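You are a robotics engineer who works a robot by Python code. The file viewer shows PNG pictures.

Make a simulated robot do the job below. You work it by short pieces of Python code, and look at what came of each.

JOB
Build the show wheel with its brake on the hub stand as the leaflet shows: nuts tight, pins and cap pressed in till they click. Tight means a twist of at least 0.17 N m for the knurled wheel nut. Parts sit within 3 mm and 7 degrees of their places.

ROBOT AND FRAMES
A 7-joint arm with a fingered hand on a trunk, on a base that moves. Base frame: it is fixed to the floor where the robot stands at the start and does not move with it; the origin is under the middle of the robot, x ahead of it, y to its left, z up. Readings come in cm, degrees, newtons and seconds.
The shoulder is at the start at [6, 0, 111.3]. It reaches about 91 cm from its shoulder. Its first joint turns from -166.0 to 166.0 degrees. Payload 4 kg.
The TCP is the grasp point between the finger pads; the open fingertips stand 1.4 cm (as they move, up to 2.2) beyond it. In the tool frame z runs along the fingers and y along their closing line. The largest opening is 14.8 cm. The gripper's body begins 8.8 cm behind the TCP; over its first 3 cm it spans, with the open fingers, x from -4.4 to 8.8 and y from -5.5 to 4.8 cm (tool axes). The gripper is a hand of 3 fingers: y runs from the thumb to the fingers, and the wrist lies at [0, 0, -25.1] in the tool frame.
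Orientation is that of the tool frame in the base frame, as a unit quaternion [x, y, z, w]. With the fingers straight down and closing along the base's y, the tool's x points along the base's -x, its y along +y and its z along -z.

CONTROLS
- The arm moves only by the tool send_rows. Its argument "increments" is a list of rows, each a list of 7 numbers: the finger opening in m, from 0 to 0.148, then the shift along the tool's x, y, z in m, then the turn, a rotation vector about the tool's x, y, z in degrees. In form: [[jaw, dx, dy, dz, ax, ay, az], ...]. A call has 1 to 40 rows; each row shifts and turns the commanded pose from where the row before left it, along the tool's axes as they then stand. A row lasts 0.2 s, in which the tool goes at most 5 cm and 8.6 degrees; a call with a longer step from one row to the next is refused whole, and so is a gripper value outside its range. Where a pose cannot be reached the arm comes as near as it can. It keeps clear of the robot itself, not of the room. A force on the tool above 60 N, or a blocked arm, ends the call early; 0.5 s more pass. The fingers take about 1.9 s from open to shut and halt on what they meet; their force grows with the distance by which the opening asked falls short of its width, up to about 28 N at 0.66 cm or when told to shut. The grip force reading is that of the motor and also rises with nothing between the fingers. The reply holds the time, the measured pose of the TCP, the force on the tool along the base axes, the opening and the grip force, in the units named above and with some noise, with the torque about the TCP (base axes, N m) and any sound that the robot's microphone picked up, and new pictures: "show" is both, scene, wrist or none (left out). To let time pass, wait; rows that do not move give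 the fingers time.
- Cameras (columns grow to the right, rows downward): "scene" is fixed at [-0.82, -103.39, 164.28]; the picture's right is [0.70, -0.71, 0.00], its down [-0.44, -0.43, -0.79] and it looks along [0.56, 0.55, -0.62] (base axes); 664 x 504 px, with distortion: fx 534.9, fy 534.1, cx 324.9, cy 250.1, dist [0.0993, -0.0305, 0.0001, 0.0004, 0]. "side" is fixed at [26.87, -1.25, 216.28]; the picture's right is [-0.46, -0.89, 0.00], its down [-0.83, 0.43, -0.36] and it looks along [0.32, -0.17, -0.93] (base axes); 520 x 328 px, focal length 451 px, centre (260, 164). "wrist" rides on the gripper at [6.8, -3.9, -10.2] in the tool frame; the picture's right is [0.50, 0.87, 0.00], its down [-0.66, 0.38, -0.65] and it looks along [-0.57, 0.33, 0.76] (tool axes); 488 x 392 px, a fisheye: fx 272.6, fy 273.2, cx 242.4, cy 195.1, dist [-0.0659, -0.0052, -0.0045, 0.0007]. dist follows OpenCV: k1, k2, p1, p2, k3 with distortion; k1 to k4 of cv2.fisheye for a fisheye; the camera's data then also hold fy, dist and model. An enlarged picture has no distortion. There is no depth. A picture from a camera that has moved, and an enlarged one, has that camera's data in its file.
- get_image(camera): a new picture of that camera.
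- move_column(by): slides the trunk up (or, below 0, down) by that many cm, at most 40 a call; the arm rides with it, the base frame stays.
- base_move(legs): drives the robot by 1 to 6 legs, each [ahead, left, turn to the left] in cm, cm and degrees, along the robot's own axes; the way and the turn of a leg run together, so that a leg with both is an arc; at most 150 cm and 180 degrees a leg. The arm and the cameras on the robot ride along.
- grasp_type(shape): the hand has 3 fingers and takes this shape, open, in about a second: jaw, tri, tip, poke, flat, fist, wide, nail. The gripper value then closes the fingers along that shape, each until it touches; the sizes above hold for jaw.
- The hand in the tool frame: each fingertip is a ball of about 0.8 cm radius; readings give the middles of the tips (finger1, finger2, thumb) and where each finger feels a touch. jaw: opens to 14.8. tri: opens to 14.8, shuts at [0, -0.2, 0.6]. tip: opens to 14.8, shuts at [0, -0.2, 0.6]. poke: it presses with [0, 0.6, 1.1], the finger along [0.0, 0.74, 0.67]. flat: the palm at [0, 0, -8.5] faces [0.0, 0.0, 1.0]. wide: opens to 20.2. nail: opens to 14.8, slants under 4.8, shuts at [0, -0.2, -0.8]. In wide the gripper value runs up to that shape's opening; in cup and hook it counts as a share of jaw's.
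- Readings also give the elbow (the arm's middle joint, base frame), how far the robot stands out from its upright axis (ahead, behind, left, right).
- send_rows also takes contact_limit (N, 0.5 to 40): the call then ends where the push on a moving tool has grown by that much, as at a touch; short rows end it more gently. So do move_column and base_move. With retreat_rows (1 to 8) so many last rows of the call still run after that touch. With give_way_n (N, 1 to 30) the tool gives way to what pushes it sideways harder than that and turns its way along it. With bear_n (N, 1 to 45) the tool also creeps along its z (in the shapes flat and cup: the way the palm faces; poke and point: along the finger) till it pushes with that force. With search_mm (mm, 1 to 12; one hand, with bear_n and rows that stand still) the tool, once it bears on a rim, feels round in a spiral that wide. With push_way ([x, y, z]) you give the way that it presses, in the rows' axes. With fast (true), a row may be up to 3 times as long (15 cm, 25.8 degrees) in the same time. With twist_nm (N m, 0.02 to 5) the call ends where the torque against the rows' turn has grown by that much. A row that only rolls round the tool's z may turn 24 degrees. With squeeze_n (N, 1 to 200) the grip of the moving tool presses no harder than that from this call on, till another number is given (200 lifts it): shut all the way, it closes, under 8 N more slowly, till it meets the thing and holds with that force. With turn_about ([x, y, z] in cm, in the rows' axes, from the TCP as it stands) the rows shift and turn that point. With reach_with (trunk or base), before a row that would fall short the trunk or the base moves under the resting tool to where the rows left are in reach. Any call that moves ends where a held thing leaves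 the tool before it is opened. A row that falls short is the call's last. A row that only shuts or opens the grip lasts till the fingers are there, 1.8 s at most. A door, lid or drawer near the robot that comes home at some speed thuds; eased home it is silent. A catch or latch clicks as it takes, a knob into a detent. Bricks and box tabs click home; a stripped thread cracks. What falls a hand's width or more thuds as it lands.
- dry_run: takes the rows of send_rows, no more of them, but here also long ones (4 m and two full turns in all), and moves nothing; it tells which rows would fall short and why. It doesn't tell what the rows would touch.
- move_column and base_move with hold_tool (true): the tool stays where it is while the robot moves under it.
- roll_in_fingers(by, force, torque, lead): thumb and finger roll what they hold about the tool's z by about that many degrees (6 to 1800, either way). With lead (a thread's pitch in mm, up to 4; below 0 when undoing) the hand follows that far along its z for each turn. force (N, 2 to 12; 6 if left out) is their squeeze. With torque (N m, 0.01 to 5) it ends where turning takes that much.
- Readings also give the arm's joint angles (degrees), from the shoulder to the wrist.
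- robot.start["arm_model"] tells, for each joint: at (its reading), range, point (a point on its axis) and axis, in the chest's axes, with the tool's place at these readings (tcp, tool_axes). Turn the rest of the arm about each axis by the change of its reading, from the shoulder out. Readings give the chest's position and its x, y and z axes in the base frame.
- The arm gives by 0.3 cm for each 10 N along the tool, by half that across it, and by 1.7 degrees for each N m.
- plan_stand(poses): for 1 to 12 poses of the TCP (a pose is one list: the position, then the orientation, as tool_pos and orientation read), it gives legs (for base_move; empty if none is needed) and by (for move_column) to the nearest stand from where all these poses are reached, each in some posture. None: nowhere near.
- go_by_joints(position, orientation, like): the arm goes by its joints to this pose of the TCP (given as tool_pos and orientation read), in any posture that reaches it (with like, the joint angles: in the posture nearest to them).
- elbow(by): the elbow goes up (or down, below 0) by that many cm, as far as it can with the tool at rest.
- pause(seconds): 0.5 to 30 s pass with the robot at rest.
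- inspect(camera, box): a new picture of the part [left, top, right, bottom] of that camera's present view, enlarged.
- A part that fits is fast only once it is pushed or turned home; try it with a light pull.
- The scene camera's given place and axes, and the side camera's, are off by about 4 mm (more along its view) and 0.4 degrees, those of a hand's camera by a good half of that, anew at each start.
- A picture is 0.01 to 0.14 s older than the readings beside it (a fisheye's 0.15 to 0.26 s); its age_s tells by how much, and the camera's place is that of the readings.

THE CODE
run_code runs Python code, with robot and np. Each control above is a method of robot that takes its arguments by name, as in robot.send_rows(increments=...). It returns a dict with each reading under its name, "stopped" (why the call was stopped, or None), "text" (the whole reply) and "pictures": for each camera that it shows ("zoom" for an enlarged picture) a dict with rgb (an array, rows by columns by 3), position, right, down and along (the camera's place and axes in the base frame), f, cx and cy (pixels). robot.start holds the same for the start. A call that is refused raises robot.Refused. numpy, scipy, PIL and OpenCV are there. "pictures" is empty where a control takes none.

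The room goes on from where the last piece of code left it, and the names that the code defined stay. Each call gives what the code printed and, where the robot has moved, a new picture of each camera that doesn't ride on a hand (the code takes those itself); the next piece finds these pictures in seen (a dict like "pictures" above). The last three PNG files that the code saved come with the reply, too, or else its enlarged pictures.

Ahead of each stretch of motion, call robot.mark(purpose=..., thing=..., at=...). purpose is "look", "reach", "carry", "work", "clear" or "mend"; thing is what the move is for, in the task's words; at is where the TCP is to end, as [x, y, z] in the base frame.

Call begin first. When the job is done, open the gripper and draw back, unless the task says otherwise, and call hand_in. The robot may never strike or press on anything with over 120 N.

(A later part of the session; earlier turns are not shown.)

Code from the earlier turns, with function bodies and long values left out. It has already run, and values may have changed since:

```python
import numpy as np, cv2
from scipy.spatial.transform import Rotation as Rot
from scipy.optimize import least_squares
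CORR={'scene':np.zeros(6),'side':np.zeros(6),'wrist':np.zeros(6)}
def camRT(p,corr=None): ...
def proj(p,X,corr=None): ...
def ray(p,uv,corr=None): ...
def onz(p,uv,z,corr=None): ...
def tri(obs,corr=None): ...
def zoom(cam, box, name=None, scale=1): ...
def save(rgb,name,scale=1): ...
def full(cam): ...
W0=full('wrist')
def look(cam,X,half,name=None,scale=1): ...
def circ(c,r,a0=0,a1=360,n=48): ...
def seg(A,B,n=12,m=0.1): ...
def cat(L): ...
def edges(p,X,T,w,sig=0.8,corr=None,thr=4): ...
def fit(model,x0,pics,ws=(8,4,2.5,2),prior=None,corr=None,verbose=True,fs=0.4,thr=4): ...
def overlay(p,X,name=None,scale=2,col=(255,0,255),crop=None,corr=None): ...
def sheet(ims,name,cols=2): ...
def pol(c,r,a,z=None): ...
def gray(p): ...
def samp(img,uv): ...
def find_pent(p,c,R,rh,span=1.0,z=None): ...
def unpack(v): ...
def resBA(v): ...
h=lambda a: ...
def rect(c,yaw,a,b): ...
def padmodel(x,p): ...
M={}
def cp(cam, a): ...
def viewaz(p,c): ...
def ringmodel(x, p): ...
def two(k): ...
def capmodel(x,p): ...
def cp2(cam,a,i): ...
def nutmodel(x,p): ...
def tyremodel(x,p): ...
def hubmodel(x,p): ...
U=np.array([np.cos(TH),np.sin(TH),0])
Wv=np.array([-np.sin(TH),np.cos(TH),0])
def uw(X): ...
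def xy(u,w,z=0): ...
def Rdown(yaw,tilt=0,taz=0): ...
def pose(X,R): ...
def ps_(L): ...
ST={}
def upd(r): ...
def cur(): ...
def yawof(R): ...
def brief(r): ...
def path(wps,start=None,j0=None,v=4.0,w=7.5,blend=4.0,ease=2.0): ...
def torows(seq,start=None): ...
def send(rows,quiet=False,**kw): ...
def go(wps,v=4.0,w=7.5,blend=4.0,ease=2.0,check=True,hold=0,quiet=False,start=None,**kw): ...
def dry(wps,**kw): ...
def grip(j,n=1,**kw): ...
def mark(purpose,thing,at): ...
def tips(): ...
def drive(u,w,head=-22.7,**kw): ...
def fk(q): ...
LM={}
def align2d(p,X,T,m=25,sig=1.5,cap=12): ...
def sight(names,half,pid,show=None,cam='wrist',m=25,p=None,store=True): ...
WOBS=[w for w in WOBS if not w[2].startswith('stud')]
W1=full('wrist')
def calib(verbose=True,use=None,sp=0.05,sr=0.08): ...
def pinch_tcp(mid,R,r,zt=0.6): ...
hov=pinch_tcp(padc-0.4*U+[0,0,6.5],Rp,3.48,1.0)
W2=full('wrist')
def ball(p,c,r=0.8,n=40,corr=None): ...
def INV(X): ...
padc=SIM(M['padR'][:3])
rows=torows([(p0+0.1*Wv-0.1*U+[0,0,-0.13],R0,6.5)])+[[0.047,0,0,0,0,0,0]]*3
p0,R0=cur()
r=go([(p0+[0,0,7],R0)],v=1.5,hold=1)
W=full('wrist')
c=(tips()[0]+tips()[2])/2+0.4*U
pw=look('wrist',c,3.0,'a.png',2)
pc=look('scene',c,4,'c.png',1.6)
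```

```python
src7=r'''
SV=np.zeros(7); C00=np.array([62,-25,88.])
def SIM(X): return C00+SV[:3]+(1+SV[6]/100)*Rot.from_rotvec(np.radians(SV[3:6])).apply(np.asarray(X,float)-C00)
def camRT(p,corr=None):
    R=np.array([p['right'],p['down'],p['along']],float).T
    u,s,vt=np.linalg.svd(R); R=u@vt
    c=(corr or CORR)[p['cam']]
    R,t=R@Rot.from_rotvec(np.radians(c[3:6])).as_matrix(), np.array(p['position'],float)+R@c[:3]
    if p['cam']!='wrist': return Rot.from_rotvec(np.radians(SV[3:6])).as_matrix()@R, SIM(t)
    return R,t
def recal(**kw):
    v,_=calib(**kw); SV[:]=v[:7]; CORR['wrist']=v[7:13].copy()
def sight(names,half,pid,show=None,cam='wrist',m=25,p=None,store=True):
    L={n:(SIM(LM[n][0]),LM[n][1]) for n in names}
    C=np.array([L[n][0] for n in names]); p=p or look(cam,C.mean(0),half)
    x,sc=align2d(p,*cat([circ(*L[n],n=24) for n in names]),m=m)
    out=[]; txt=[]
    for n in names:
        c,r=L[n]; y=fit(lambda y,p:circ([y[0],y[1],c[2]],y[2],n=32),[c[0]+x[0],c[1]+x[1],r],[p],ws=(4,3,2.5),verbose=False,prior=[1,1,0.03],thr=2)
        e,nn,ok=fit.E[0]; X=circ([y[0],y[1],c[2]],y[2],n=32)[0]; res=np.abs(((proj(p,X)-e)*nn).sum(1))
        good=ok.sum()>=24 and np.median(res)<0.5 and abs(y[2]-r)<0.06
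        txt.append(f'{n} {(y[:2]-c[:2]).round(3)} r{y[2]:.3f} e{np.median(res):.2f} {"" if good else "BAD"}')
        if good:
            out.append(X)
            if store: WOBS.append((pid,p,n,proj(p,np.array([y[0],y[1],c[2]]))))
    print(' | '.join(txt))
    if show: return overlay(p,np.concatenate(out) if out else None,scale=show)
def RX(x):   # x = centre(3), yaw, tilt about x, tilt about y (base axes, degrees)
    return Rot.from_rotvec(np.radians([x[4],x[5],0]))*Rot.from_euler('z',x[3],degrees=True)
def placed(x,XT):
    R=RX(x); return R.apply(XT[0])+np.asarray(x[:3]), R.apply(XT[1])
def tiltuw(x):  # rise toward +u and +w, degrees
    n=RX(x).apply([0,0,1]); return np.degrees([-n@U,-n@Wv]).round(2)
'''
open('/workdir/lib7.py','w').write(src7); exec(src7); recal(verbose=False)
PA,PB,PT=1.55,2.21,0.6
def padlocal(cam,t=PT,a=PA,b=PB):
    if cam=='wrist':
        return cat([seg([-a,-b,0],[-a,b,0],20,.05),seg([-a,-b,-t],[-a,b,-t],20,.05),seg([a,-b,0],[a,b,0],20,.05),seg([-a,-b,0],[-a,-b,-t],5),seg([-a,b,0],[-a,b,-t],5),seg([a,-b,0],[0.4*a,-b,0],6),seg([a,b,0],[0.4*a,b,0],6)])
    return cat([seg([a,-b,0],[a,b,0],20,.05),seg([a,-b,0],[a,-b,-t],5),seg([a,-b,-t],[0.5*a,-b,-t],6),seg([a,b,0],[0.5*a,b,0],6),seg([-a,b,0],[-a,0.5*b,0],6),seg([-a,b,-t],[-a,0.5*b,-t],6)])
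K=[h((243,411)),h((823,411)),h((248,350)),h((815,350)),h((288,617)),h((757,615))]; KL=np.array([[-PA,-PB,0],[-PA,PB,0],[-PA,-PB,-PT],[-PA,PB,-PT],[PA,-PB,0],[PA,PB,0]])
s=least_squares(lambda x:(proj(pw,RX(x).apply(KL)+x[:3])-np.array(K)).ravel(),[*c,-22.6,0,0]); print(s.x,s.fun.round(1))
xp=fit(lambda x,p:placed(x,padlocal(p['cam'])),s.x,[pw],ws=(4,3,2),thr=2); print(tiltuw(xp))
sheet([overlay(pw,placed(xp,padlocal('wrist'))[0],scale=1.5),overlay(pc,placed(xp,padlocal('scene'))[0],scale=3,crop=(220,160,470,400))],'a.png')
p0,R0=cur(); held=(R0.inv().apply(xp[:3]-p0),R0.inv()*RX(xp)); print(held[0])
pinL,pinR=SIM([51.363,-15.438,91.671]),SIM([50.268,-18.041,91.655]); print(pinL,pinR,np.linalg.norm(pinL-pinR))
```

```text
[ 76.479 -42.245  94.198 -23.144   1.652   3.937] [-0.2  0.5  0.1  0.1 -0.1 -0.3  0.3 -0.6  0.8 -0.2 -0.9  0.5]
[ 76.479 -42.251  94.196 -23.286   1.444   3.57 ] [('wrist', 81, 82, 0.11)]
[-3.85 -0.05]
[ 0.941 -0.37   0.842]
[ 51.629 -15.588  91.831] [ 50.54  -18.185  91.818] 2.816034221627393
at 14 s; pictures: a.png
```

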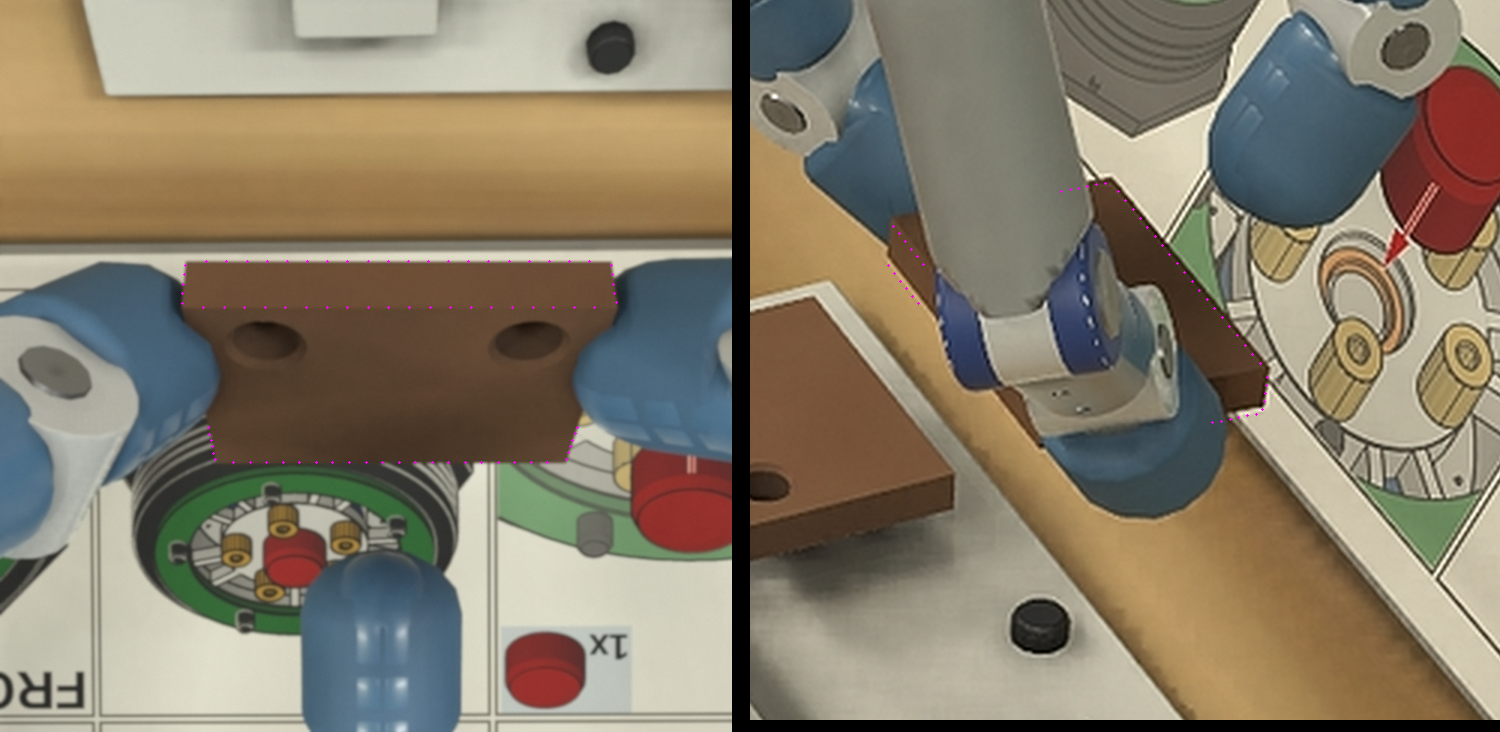

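```python
def tool_for(c,R,held):
    Rt=R*held[1].inv(); return np.array(c)-Rt.apply(held[0]),Rt
HY=M['hub'][4]+SV[5]
pm=(pinL+pinR)/2; Rpad=Rot.from_euler('z',HY,degrees=True)
tg,Rt=tool_for(pm+Rpad.apply([0.98,0,0])+[0,0,0.6+0.9],Rpad,held); print(tg,uw(tg))
p0,R0=cur()
wps=[(p0+[0,0,4.5]-4*U,None),(tg+[0,0,5.5]+2*U,Rt),(tg+[0,0,2],Rt),(tg,Rt)]
d=dry(wps,v=3.5)
if 'every row' in d['text']:
    mark('carry','brake pad',tg); r=go(wps,v=3.5,hold=2)
    W=full('wrist'); save(W['rgb'],'b.png',2)
    c=pm+[0,0,0.3]
    pw=look('wrist',c,3.0,'a.png',2); pc=look('scene',c,4,'c.png',1.6); pd=look('side',c,4)
```

```text
[ 52.463 -17.616  94.5  ] [55.198  3.994]
14 every row is in reach
fingertips at the last pose, as now bent (base frame): [[52.6, -14.5, 93.3], [54.1, -18.3, 95.0], [50.5, -19.6, 93.2]]
t: 17.8; tool_pos: [52.44, -17.61, 94.47]; wrist_force: [-0.4, -0.4, 0.6]; mean force: [0.0, 0.04, -0.49]; wrist_torque: [0.0, -0.02, -0.01]; gripper_width: 4.38; finger_force: 8.0; fingertips: [[2.94, 1.7, 0.56], [-1.96, 1.14, 0.36], [0.01, -3.08, 0.62]]; touch: [[2.55, 1.2, 0.64], None, [0.28, -2.59, 0.61]]; joint angles: [-152.2, -18.0, -108.0, 145.9, -77.6, 33.1, 49.2]; joints allow a turn about the tool's z of: [120.0, -220.0]; robot x, y, heading: [12.94, -18.6, -22.7]; yaw: -49.85; z_axis: [0.3725, -0.1555, -0.9149]
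at 18 s; pictures: scene, side, b.png, a.png, c.png
```

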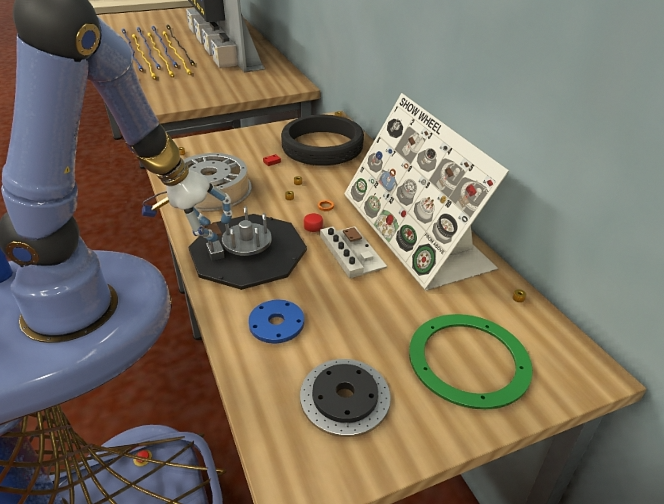

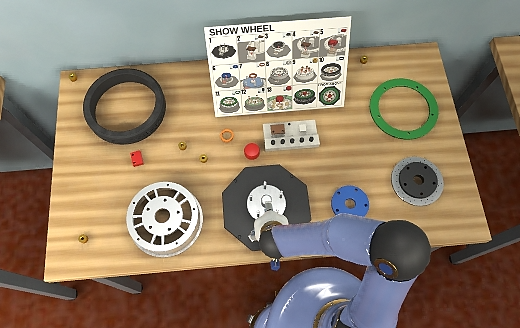

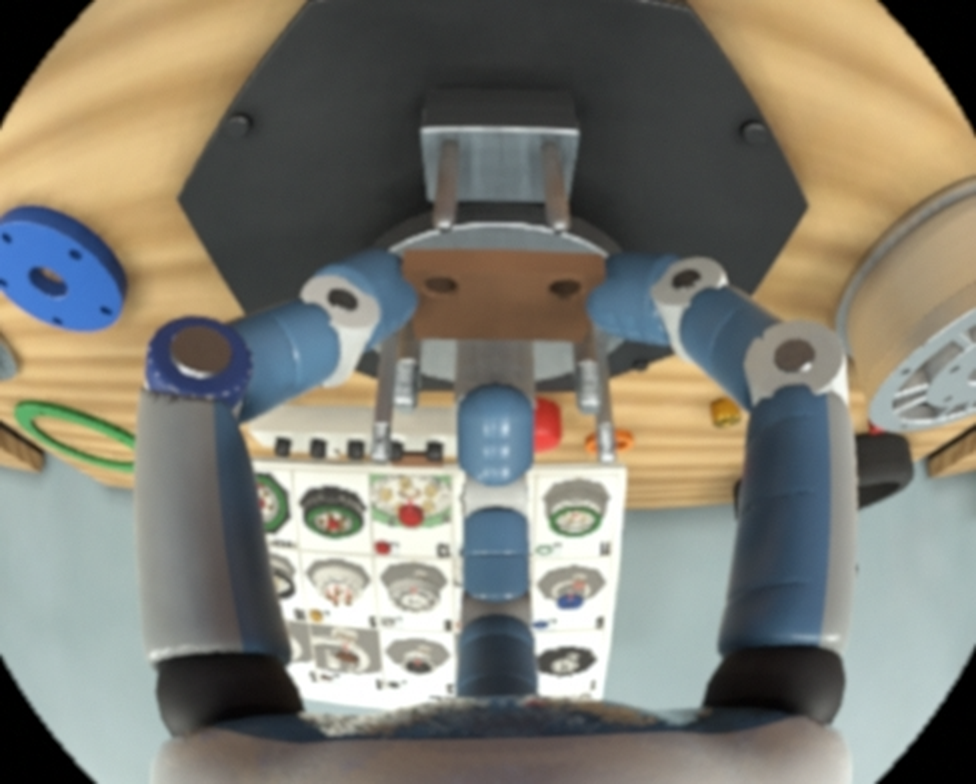

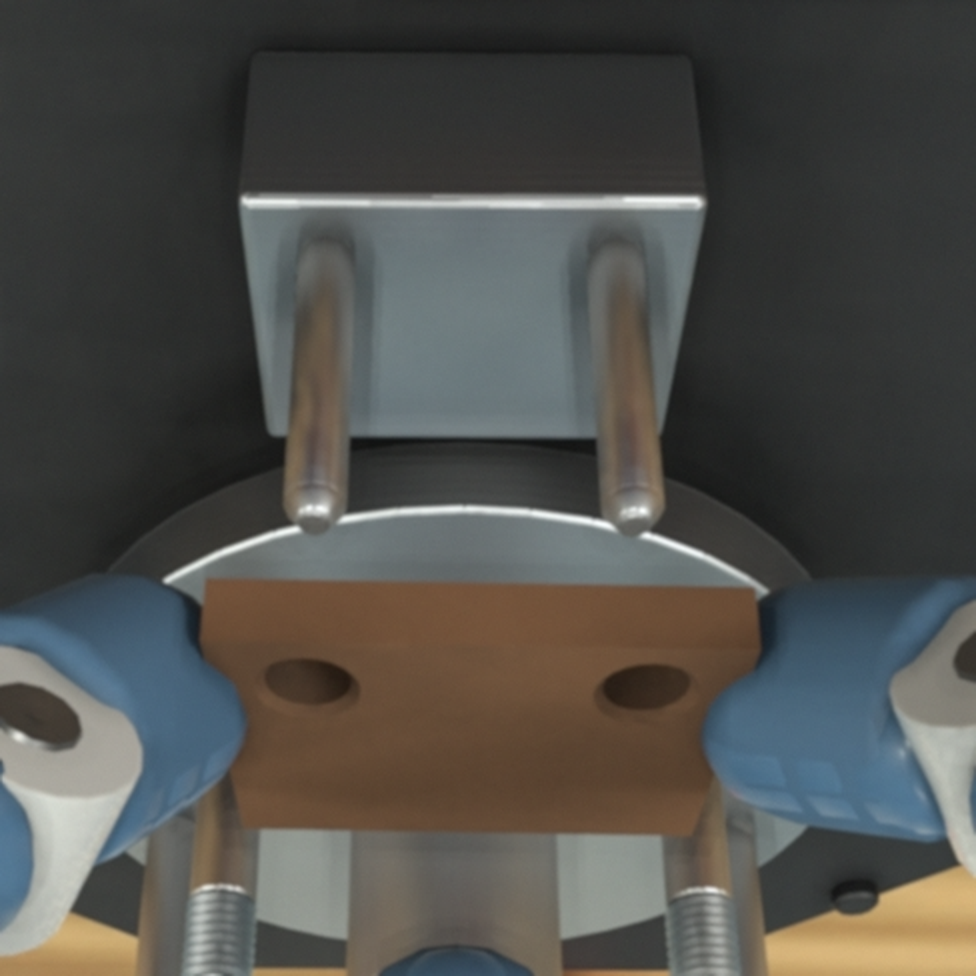

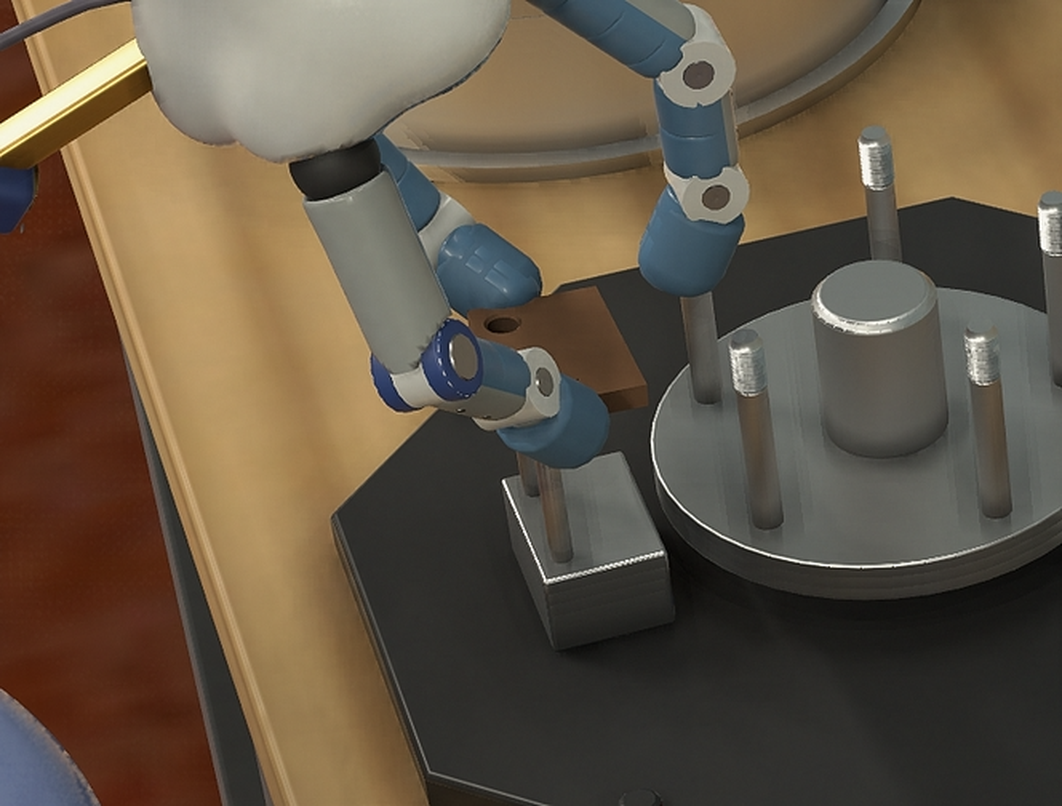

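```python
ims=[sight([f'blue{i}' for i in range(5)],6,4,show=1,m=30), sight(['rimS2','rimS3'],4,4,show=1,m=20)]
LM['gpinL']=(np.array([51.363,-15.438,91.671]),0.12); LM['gpinR']=(np.array([50.268,-18.041,91.655]),0.12)
recal()
def padlocal(cam,t=PT,a=PA,b=PB):
    if cam=='wrist':
        return cat([seg([-a,-b,0],[-a,b,0],20,.05),seg([-a,-b,-t],[-a,b,-t],20,.05),seg([a,-b,0],[a,b,0],20,.05),seg([-a,-b,0],[-a,-b,-t],5),seg([-a,b,0],[-a,b,-t],5),seg([a,-b,0],[0.4*a,-b,0],6),seg([a,b,0],[0.4*a,b,0],6)])
    return cat([seg([a,-b,0],[a,b,0],20,.05),seg([a,-b,0],[a,-b,-t],5),seg([a,-b,-t],[0.6*a,-b,-t],6),seg([a,b,0],[0.5*a,b,0],6),seg([-a,b,0],[-a,0.6*b,0],6),seg([-a,b,0],[-0.6*a,b,0],6)])
def inhand(held):
    p0,R0=cur(); R=R0*held[1]; n=R.apply([0,0,1]); ax=np.cross([0,0,1],n); s=np.linalg.norm(ax); rv=ax/(s+1e-12)*np.arcsin(s)
    yaw=np.degrees((Rot.from_rotvec(-rv)*R).as_rotvec()[2]); return np.r_[p0+R0.apply(held[0]),yaw,np.degrees(rv[:2])]
def sethold(x):
    p0,R0=cur(); return (R0.inv().apply(np.array(x[:3])-p0),R0.inv()*RX(x))
x0=inhand(held); print(x0)
xw=fit(lambda x,p:placed(x,padlocal(p['cam'])),x0,[pw],ws=(8,4,3,2),thr=1.5); print(tiltuw(xw))
xb=fit(lambda x,p:placed(x,padlocal(p['cam'])),xw,[pw,pc],ws=(4,3,2),thr=1.5); print(tiltuw(xb))
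pinL,pinR=SIM(LM['gpinL'][0]),SIM(LM['gpinR'][0]); pm=(pinL+pinR)/2
for x in (xw,xb):
    for sg,pp in ((1,pinL),(-1,pinR)):
        e=x[:3]+RX(x).apply([-0.98,1.405*sg,-PT])-pp; print(uw(e).round(3),e[2].round(2))
G=np.concatenate([circ(pp+[0,0,dz],rr,n=20)[0] for pp in (pinL,pinR) for dz,rr in ((0,0.12),(-0.4,0.27),(-3.33,0.27))])
sheet([overlay(pw,np.r_[placed(xb,padlocal('wrist'))[0],G],scale=1.8),overlay(pc,np.r_[placed(xb,padlocal('scene'))[0],G],scale=3,crop=(220,150,470,420))],'a.png')
sheet(ims,'b.png')
```

```text
blue0 [ 0.115 -0.098] r0.438 e0.07  | blue1 [ 0.091 -0.091] r0.449 e0.04  | blue2 [ 0.081 -0.089] r0.455 e0.07  | blue3 [ 0.094 -0.088] r0.451 e0.11  | blue4 [ 0.112 -0.101] r0.444 e0.10 
rimS2 [0.18  0.153] r0.465 e1.56 BAD | rimS3 [0.233 0.168] r0.464 e0.10 
sim [ 0.219 -0.122  0.222 -0.008  0.076  0.084 -0.315] sd [0.109 0.126 0.179 0.065 0.052 0.068 0.118]
wrist [-0.306 -0.018 -0.154 -0.097 -0.33   0.176] sd [0.114 0.138 0.149 0.071 0.07  0.083]
rms 0.26
pose dev [[ 0.005  0.036  0.012 -0.018 -0.014 -0.014]
 [-0.03  -0.031 -0.003 -0.022 -0.008  0.063]
 [ 0.034 -0.014  0.004  0.016  0.071 -0.025]
 [-0.021  0.042 -0.017 -0.018 -0.01  -0.002]
 [-0.004 -0.031 -0.002  0.033 -0.066 -0.001]]
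[ 51.962 -17.261  93.295 -22.482  -0.163   0.195]
[ 51.495 -17.166  93.613 -20.439   3.012  -0.229] [('wrist', 30, 82, 0.28)]
[-0.95  2.87]
[ 51.459 -17.125  93.653 -21.146   2.586   0.262] [('wrist', 34, 82, 0.52), ('scene', 28, 49, 0.38)]
[-1.24  2.28]
[-0.545 -0.09 ] 1.2
[-0.434 -0.079] 1.08
[-0.579 -0.059] 1.24
[-0.503 -0.051] 1.14
at 18 s; pictures: a.png, b.png
```

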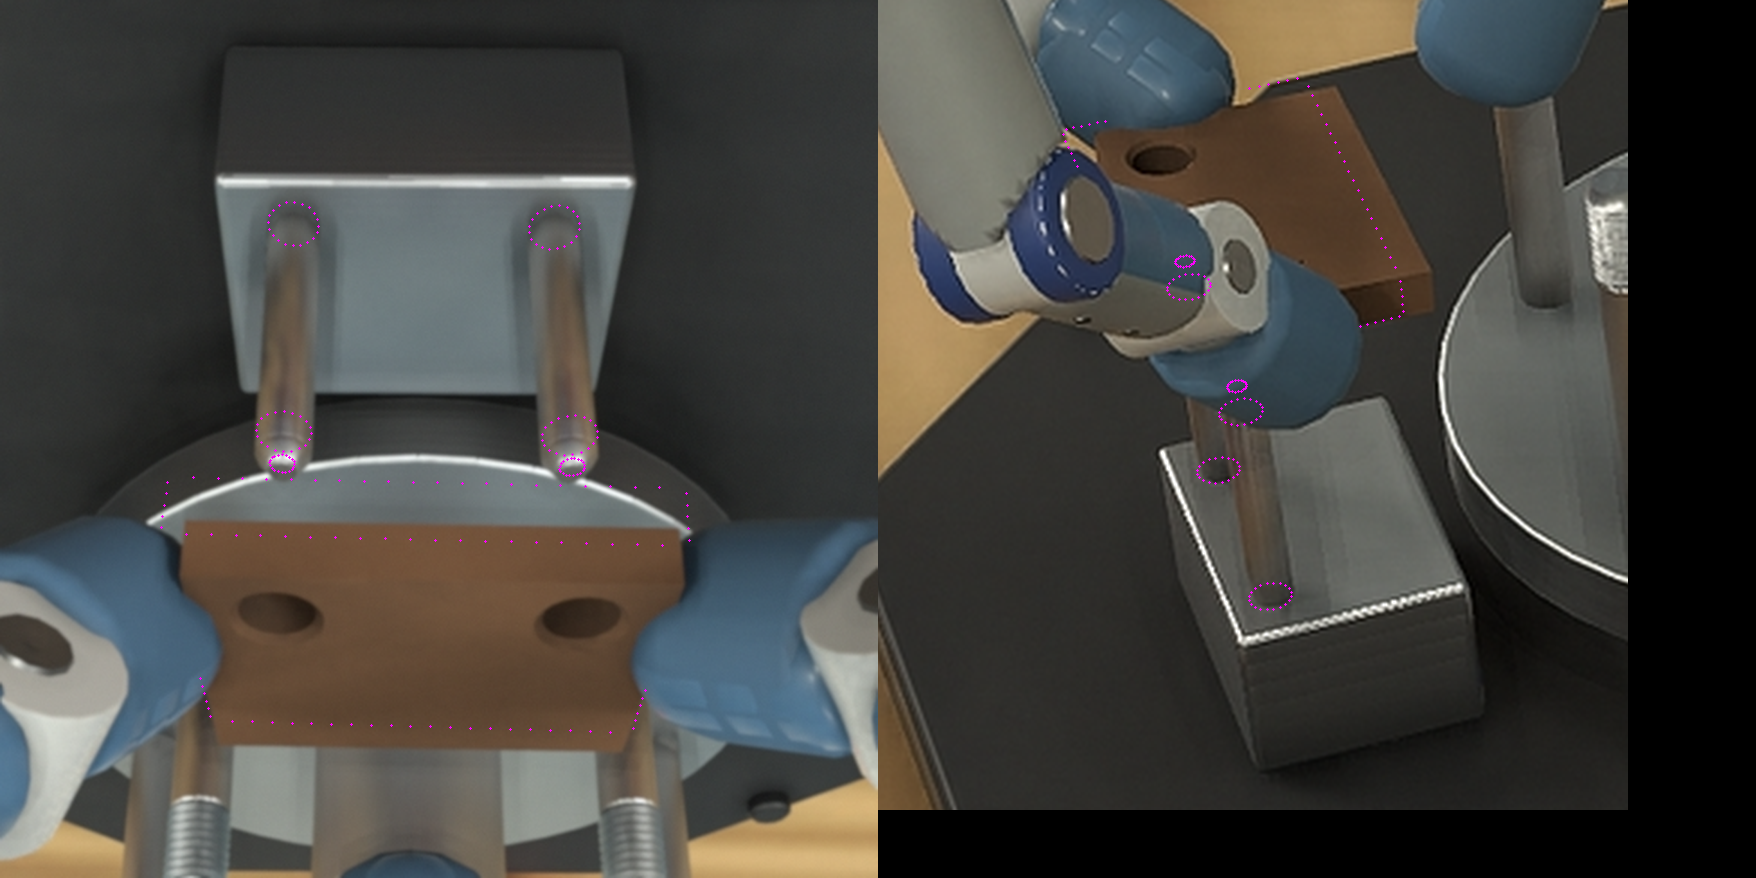

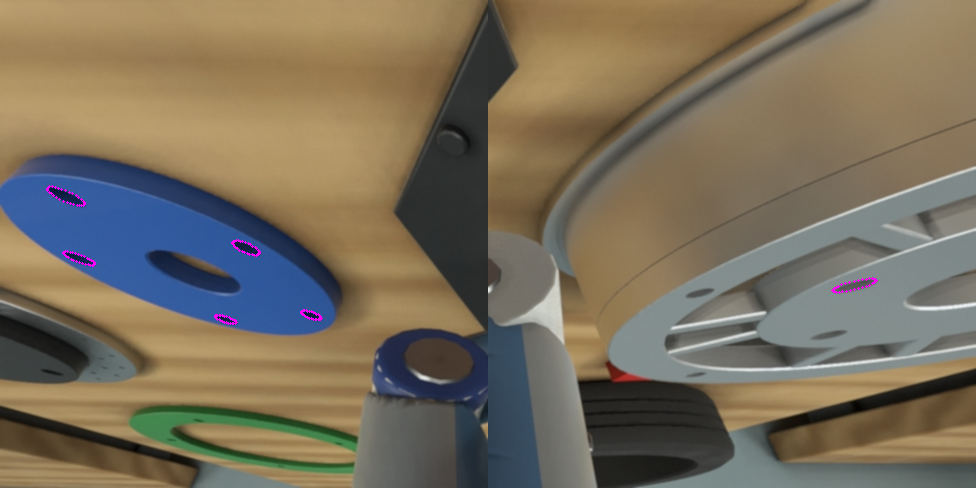

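```python
def pnp(obs,x0):
    s=least_squares(lambda x:np.concatenate([(proj(p,RX(x).apply(np.array(L,float))+x[:3])-((np.array(K)+0.5)/sc-0.5)).ravel()*wt for p,sc,wt,L,K in obs]),x0); print(s.x.round(3),s.fun.round(1)); return s.x
x1=pnp([(pw,2,1,KL,[(201,642),(759,648),(207,579),(755,588),(241,828),(694,836)])],x0)
x2=pnp([(pw,2,1,KL,[(201,642),(759,648),(207,579),(755,588),(241,828),(694,836)]),(pc,1.6,2,[[PA,PB,0],[PA,-PB,0],[PA,-PB,-PT],[-PA,PB,0]],[(598,287),(647,386),(647,404),(467,311)])],x0)
PR=[.1,.1,.1,2,2,2]
xw=fit(lambda x,p:placed(x,padlocal(p['cam'])),x1,[pw],ws=(2.5,2),thr=0.8,prior=PR); print(tiltuw(xw))
xb=fit(lambda x,p:placed(x,padlocal(p['cam'])),x2,[pw,pc],ws=(2.5,2),thr=0.8,prior=PR); print(tiltuw(xb))
for x in (xw,xb):
    for sg,pp in ((1,pinL),(-1,pinR)):
        e=x[:3]+RX(x).apply([-0.98,1.405*sg,-PT])-pp; print(uw(e).round(3),e[2].round(2))
# block seen by the hand camera
for n,a in (('blk far L',(667,438)),('blk far R',(269,436))): print(n, uw(onz(pw,h(a),SIM([0,0,88.33])[2]*0+SIM([53,-17,88.33])[2])))
print(uw(SIM([53.772,-15.663,88.33])),uw(SIM([52.073,-19.645,88.33])))
for pp,a in ((pinL,(634,521)),(pinR,(314,520))): print(uw(onz(pw,h(a),pp[2])-pp))
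sheet([overlay(pw,np.r_[placed(xb,padlocal('wrist'))[0],G],scale=1.8),overlay(pc,np.r_[placed(xb,padlocal('scene'))[0],G],scale=3,crop=(220,150,470,420))],'a.png')
```

```text
[ 52.023 -17.295  93.602 -22.636   1.226   1.587] [-0.3 -0.5  0.8  0.7 -0.5  0.  -0.1 -0.4  1.3  0.5 -1.2 -0.2]
[ 51.888 -17.259  93.639 -22.566   1.204   3.286] [-3.2 -0.4  1.7 -2.2 -3.9 -1.   0.5 -4.2 -0.4 -2.2 -0.9 -5.3  2.8 -6.3 -0.4 -3.3  1.4  0.7  4.  -8.1]
[ 51.994 -17.291  93.616 -22.743   1.298   1.718] [('wrist', 82, 82, 0.08)]
[-2.09  0.53]
[ 51.926 -17.261  93.668 -23.312   1.063   2.226] [('wrist', 82, 82, 0.18), ('scene', 29, 49, 1.35)]
[-2.46  0.12]
[0.008 0.005] 1.17
[0.007 0.011] 1.16
[-0.056  0.012] 1.22
[-0.085  0.017] 1.23
blk far L [56.005  6.389]
blk far R [56.027  1.93 ]
[55.928  6.24 ] [55.904  1.924]
[ 0.021 -0.014]
[ 0.06 -0.  ]
at 18 s; pictures: a.png
```

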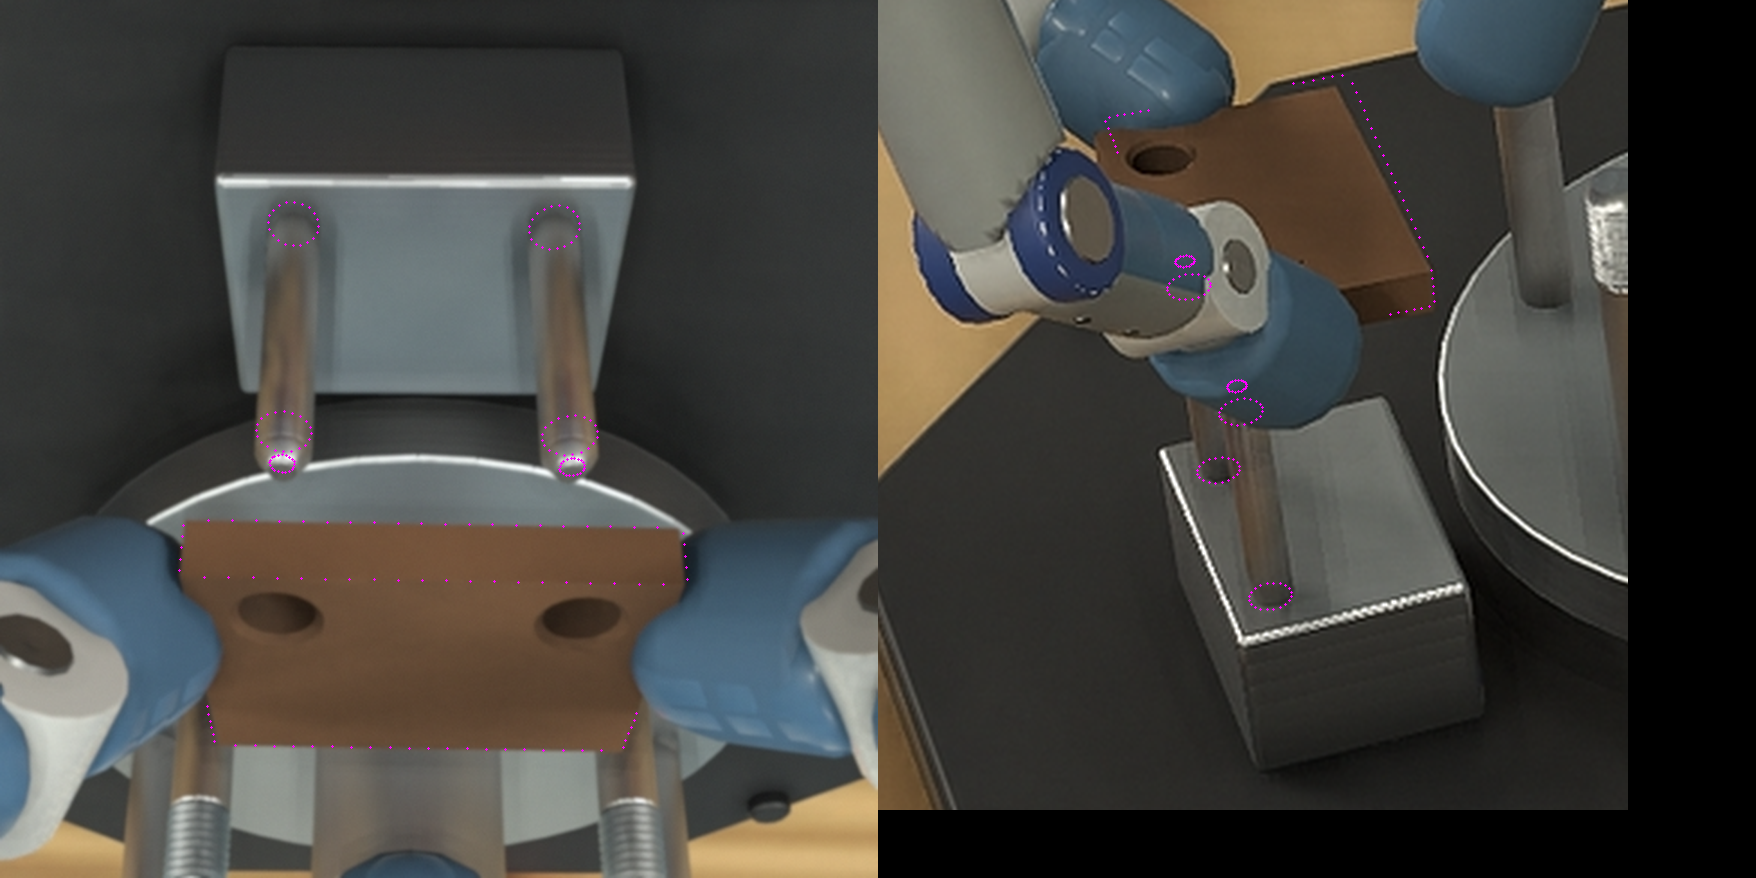

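```python
p0,R0=cur()
def camtool(p,pose=None):
    p0,R0=pose or cur(); R=np.array([p['right'],p['down'],p['along']]).T
    return R0.inv().apply(p['position']-p0).round(3),(R0.inv().as_matrix()@R).round(4)
print(camtool(pw)); print(camtool(W0,(np.array(robot.start['tool_pos']),Rot.from_quat(robot.start['orientation']))))
print(pw['position'],W['position'],full('wrist')['position'])
print(held[0],sethold(xw)[0],x0,xw)
r=robot.pause(seconds=0.5); brief(r); print(full('wrist')['position'])
```

```text
(array([  6.704,  -3.795, -10.219]), array([[ 0.502, -0.653, -0.567],
       [ 0.865,  0.378,  0.33 ],
       [-0.001, -0.656,  0.754]]))
(array([  6.788,  -3.986, -10.14 ]), array([[ 0.498, -0.656, -0.568],
       [ 0.867,  0.377,  0.326],
       [ 0.   , -0.654,  0.756]]))
[ 42.12 -13.33 100.71] [ 42.12 -13.33 100.71] [ 42.12 -13.33 100.71]
[ 0.941 -0.37   0.842] [ 0.787 -0.301  0.566] [ 51.962 -17.261  93.295 -22.482  -0.163   0.195] [ 51.994 -17.291  93.616 -22.743   1.298   1.718]
t: 18.3; tool_pos: [52.45, -17.61, 94.47]; wrist_force: [-0.2, 1.0, -1.0]; mean force: [0.09, 0.12, -0.05]; wrist_torque: [0.02, 0.01, -0.02]; gripper_width: 4.28; finger_force: 5.1; fingertips: [[2.65, 1.88, 0.56], [-1.58, 1.03, 0.18], [0.01, -3.05, 0.67]]; touch: [[2.38, 1.26, 0.58], None, [0.3, -2.44, 0.57]]; joint angles: [-152.2, -18.0, -108.0, 145.9, -77.6, 33.1, 49.2]; robot x, y, heading: [12.95, -18.6, -22.7]; yaw: -49.85; z_axis: [0.3725, -0.1555, -0.9149]
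[ 42.13 -13.34 100.72]
at 18 s; pictures: scene, side
```

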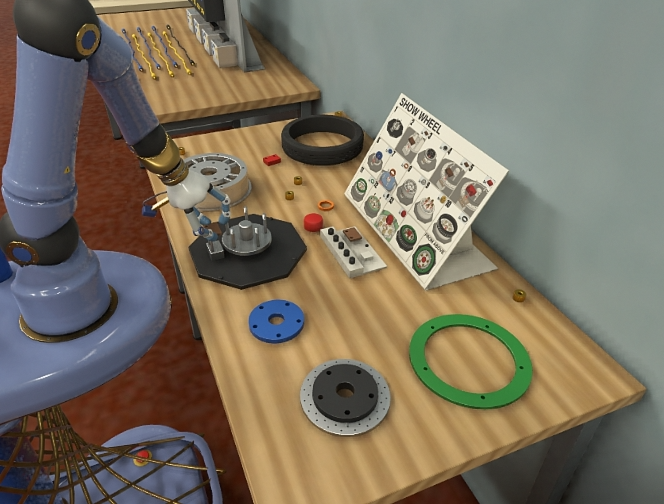

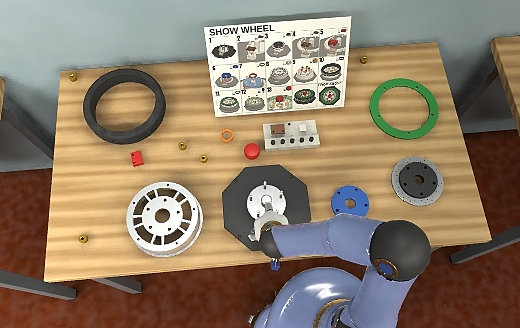

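```python
src8=r'''
MT=np.array([6.77,-3.91,-10.17]); MR=np.array([[0.5,-0.6545,-0.5670],[0.8660,0.3779,0.3274],[0,-0.6547,0.7559]]); u_,s_,vt_=np.linalg.svd(MR); MR=u_@vt_
def toolfrom(p):
    R=np.array([p['right'],p['down'],p['along']],float).T; u,s,vt=np.linalg.svd(R); Rt=Rot.from_matrix(u@vt@MR.T)
    return np.array(p['position'])-Rt.apply(MT),Rt
_C={}
def cur():
    if _C.get('t')!=ST['t']:
        p=full('wrist'); _C.update(t=ST['t'],pose=toolfrom(p),pic=p)
    return _C['pose'][0].copy(),_C['pose'][1]
def upd(r):
    if 'tool_pos' in r:
        ST.clear(); ST.update({k:v for k,v in r.items() if k!='pictures'}); _C.clear()
    return r
def brief(r):
    skip=('text','pictures','elbow','trunk travel left (down, up)','stands out','chest axes','shape','chest position','orientation','robot x, y, heading')
    o={k:v for k,v in r.items() if k not in skip and v is not None}
    if 'orientation' in r:
        upd(r); p,R=cur(); o['TCP']=p.round(2).tolist(); o['yaw']=round(float(yawof(R)),2); o['z_axis']=np.round(R.as_matrix()[:,2],4).tolist()
    print('; '.join(f'{k}: {v}' for k,v in o.items()))
'''
open('/workdir/lib8.py','w').write(src8); exec(src8); upd(r)
print(cur()[0],toolfrom(W2)[0],hov,toolfrom(W0)[0],toolfrom(W1)[0])
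pw2=look('wrist',c,3.0); pc2=look('scene',c,4)
xw2=fit(lambda x,p:placed(x,padlocal(p['cam'])),xw,[pw2],ws=(4,2.5,2),thr=0.8,prior=PR); print(tiltuw(xw2))
sheet([overlay(pw2,np.r_[placed(xw2,padlocal('wrist'))[0],G],scale=1.8),overlay(pc2,np.r_[placed(xw2,padlocal('scene'))[0],G],scale=3,crop=(220,150,470,420))],'a.png')
```

```text
[ 52.575 -17.572  94.592] [ 76.822 -42.475  95.14 ] [ 76.898 -42.514  95.317] [ 14.657 -39.54  115.524] [ 11.205 -60.772 115.551]
[ 51.979 -17.252  93.585 -21.425   0.894   3.015] [('wrist', 81, 82, 0.06)]
[-3.12 -0.34]
at 18 s; pictures: a.png
```

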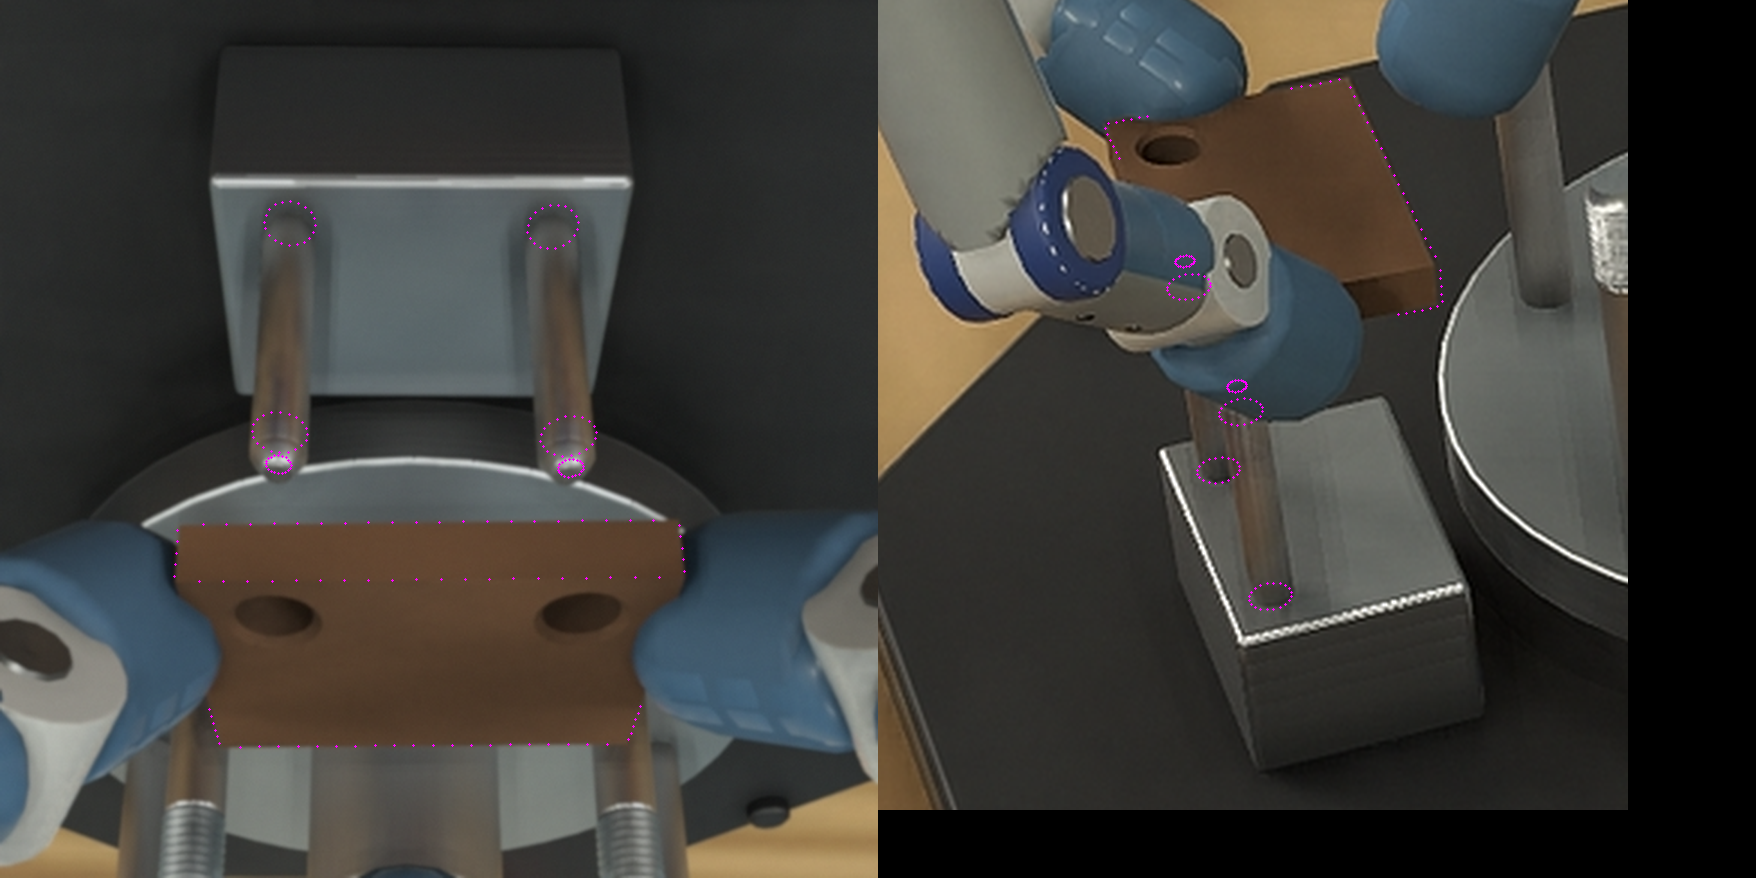

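```python
p0,R0=cur(); held=sethold(xw2)
tg=p0+0.07*U+[0,0,-1.9]
dry([(p0+[0,0,-4.5],R0)],v=1)
mark('carry','brake pad',p0+[0,0,-4.45])
r=go([(tg,R0)],v=0.5,contact_limit=4)
pw=look('wrist',pm,3.0,'a.png',2); pc=look('scene',pm,4,'c.png',1.6)
```

```text
7 every row is in reach
fingertips at the last pose, as now bent (base frame): [[52.6, -14.5, 88.8], [54.2, -18.2, 90.5], [50.5, -19.6, 88.7]]
t: 20.0; tool_pos: [52.45, -17.71, 92.63]; wrist_force: [-0.6, 1.1, -0.8]; wrist_torque: [0.01, -0.03, 0.03]; gripper_width: 4.25; finger_force: 4.7; fingertips: [[2.6, 1.82, 0.58], [-1.52, 0.82, 0.19], [0.01, -3.05, 0.67]]; touch: [[2.44, 1.3, 0.6], None, [0.24, -2.51, 0.67]]; joint angles: [-153.6, -27.6, -107.8, 146.5, -88.1, 40.8, 57.5]; joints allow a turn about the tool's z of: [110.0, -230.0]; TCP: [52.57, -17.66, 92.56]; yaw: -49.78; z_axis: [0.3742, -0.154, -0.9145]
at 20 s; pictures: scene, side, a.png, c.png
```

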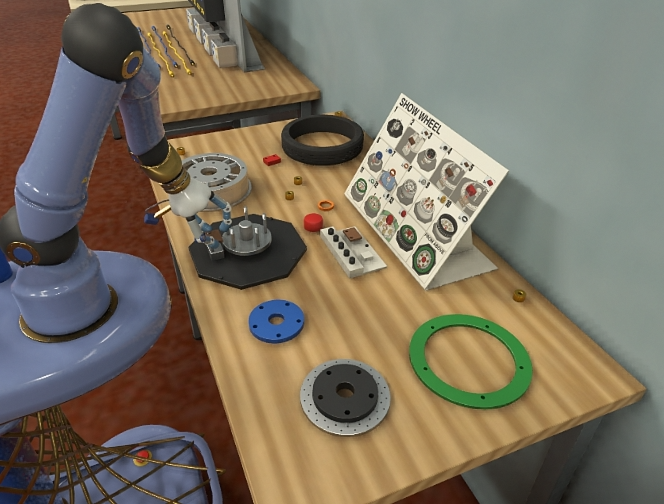

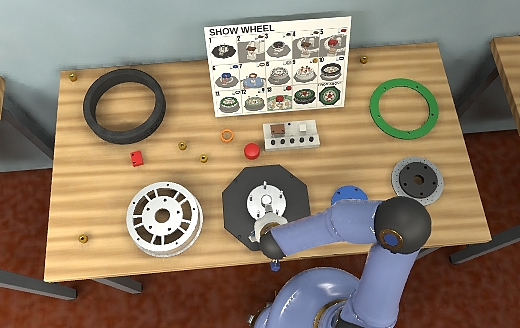

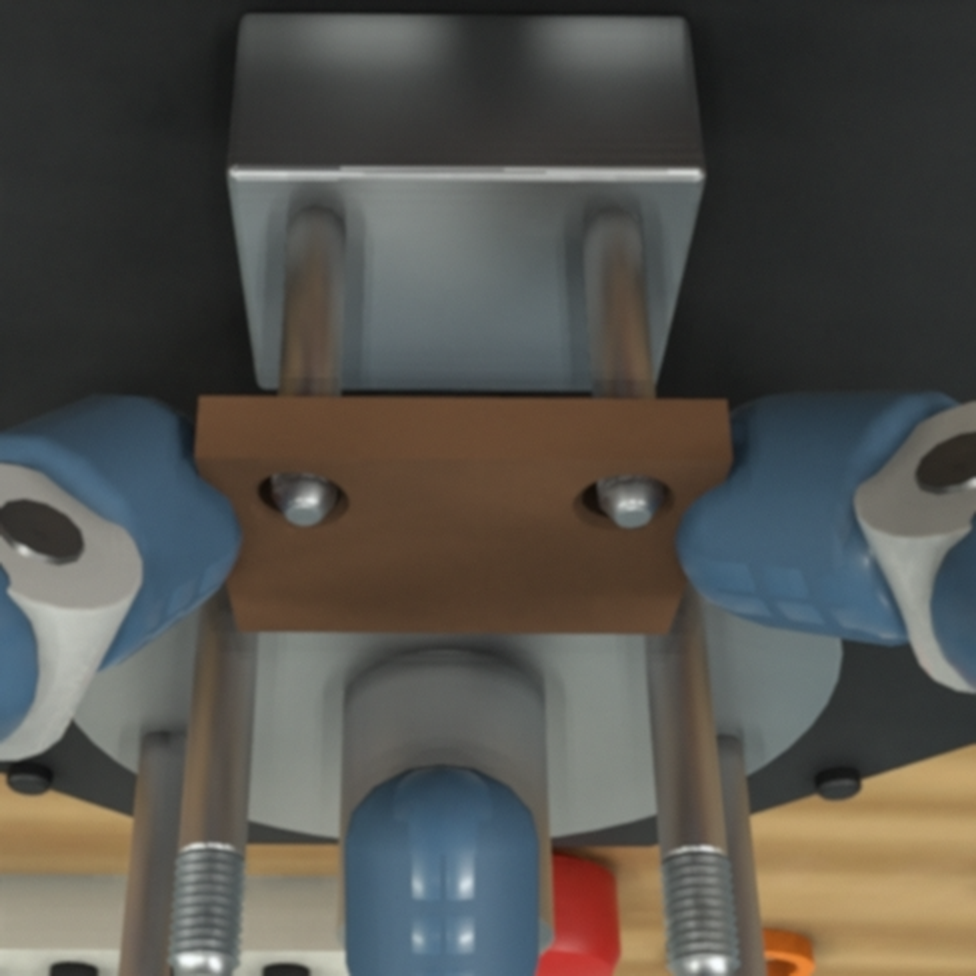

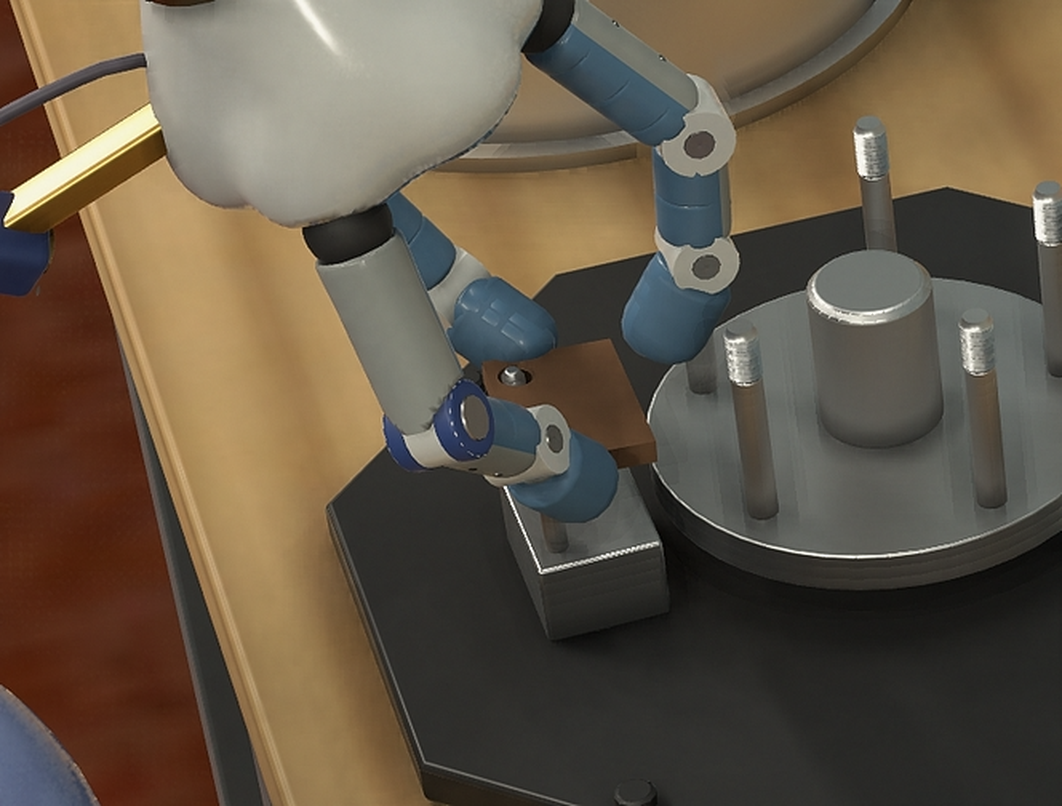

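```python
p0,R0=cur()
r=go([(p0+[0,0,-2.35],R0)],v=0.5,contact_limit=4)
mark('clear','brake pad',cur()[0])
r=grip(5.8,2)
pw=look('wrist',pm+[0,0,-2.5],3.5,'a.png',2); pc=look('scene',pm,4,'c.png',1.6)
```

```text
t: 22.0; tool_pos: [52.53, -17.61, 90.19]; wrist_force: [-2.3, 0.7, 0.1]; wrist_torque: [0.0, -0.03, 0.0]; gripper_width: 4.31; finger_force: 5.9; fingertips: [[2.82, 1.69, 0.64], [-1.84, 1.02, 0.31], [0.01, -3.05, 0.67]]; touch: [[2.46, 1.2, 0.63], None, [0.32, -2.64, 0.62]]; joint angles: [-157.1, -35.6, -111.2, 146.8, -96.9, 46.6, 64.0]; joints allow a turn about the tool's z of: [110.0, -230.0]; TCP: [52.61, -17.58, 90.26]; yaw: -49.71; z_axis: [0.3731, -0.1545, -0.9149]
t: 23.6; tool_pos: [52.56, -17.62, 90.18]; wrist_force: [0.1, -0.2, -0.4]; mean force: [-0.24, 0.06, 0.17]; wrist_torque: [-0.01, 0.02, -0.01]; gripper_width: 5.74; finger_force: 0.1; fingertips: [[3.24, 1.89, 0.66], [-3.19, 1.8, 0.56], [0.03, -3.74, 0.61]]; joint angles: [-157.1, -35.6, -111.2, 146.8, -97.0, 46.6, 64.1]; joints allow a turn about the tool's z of: [110.0, -230.0]; TCP: [52.64, -17.59, 90.26]; yaw: -49.7; z_axis: [0.3734, -0.1546, -0.9147]
at 24 s; pictures: scene, side, a.png, c.png
```

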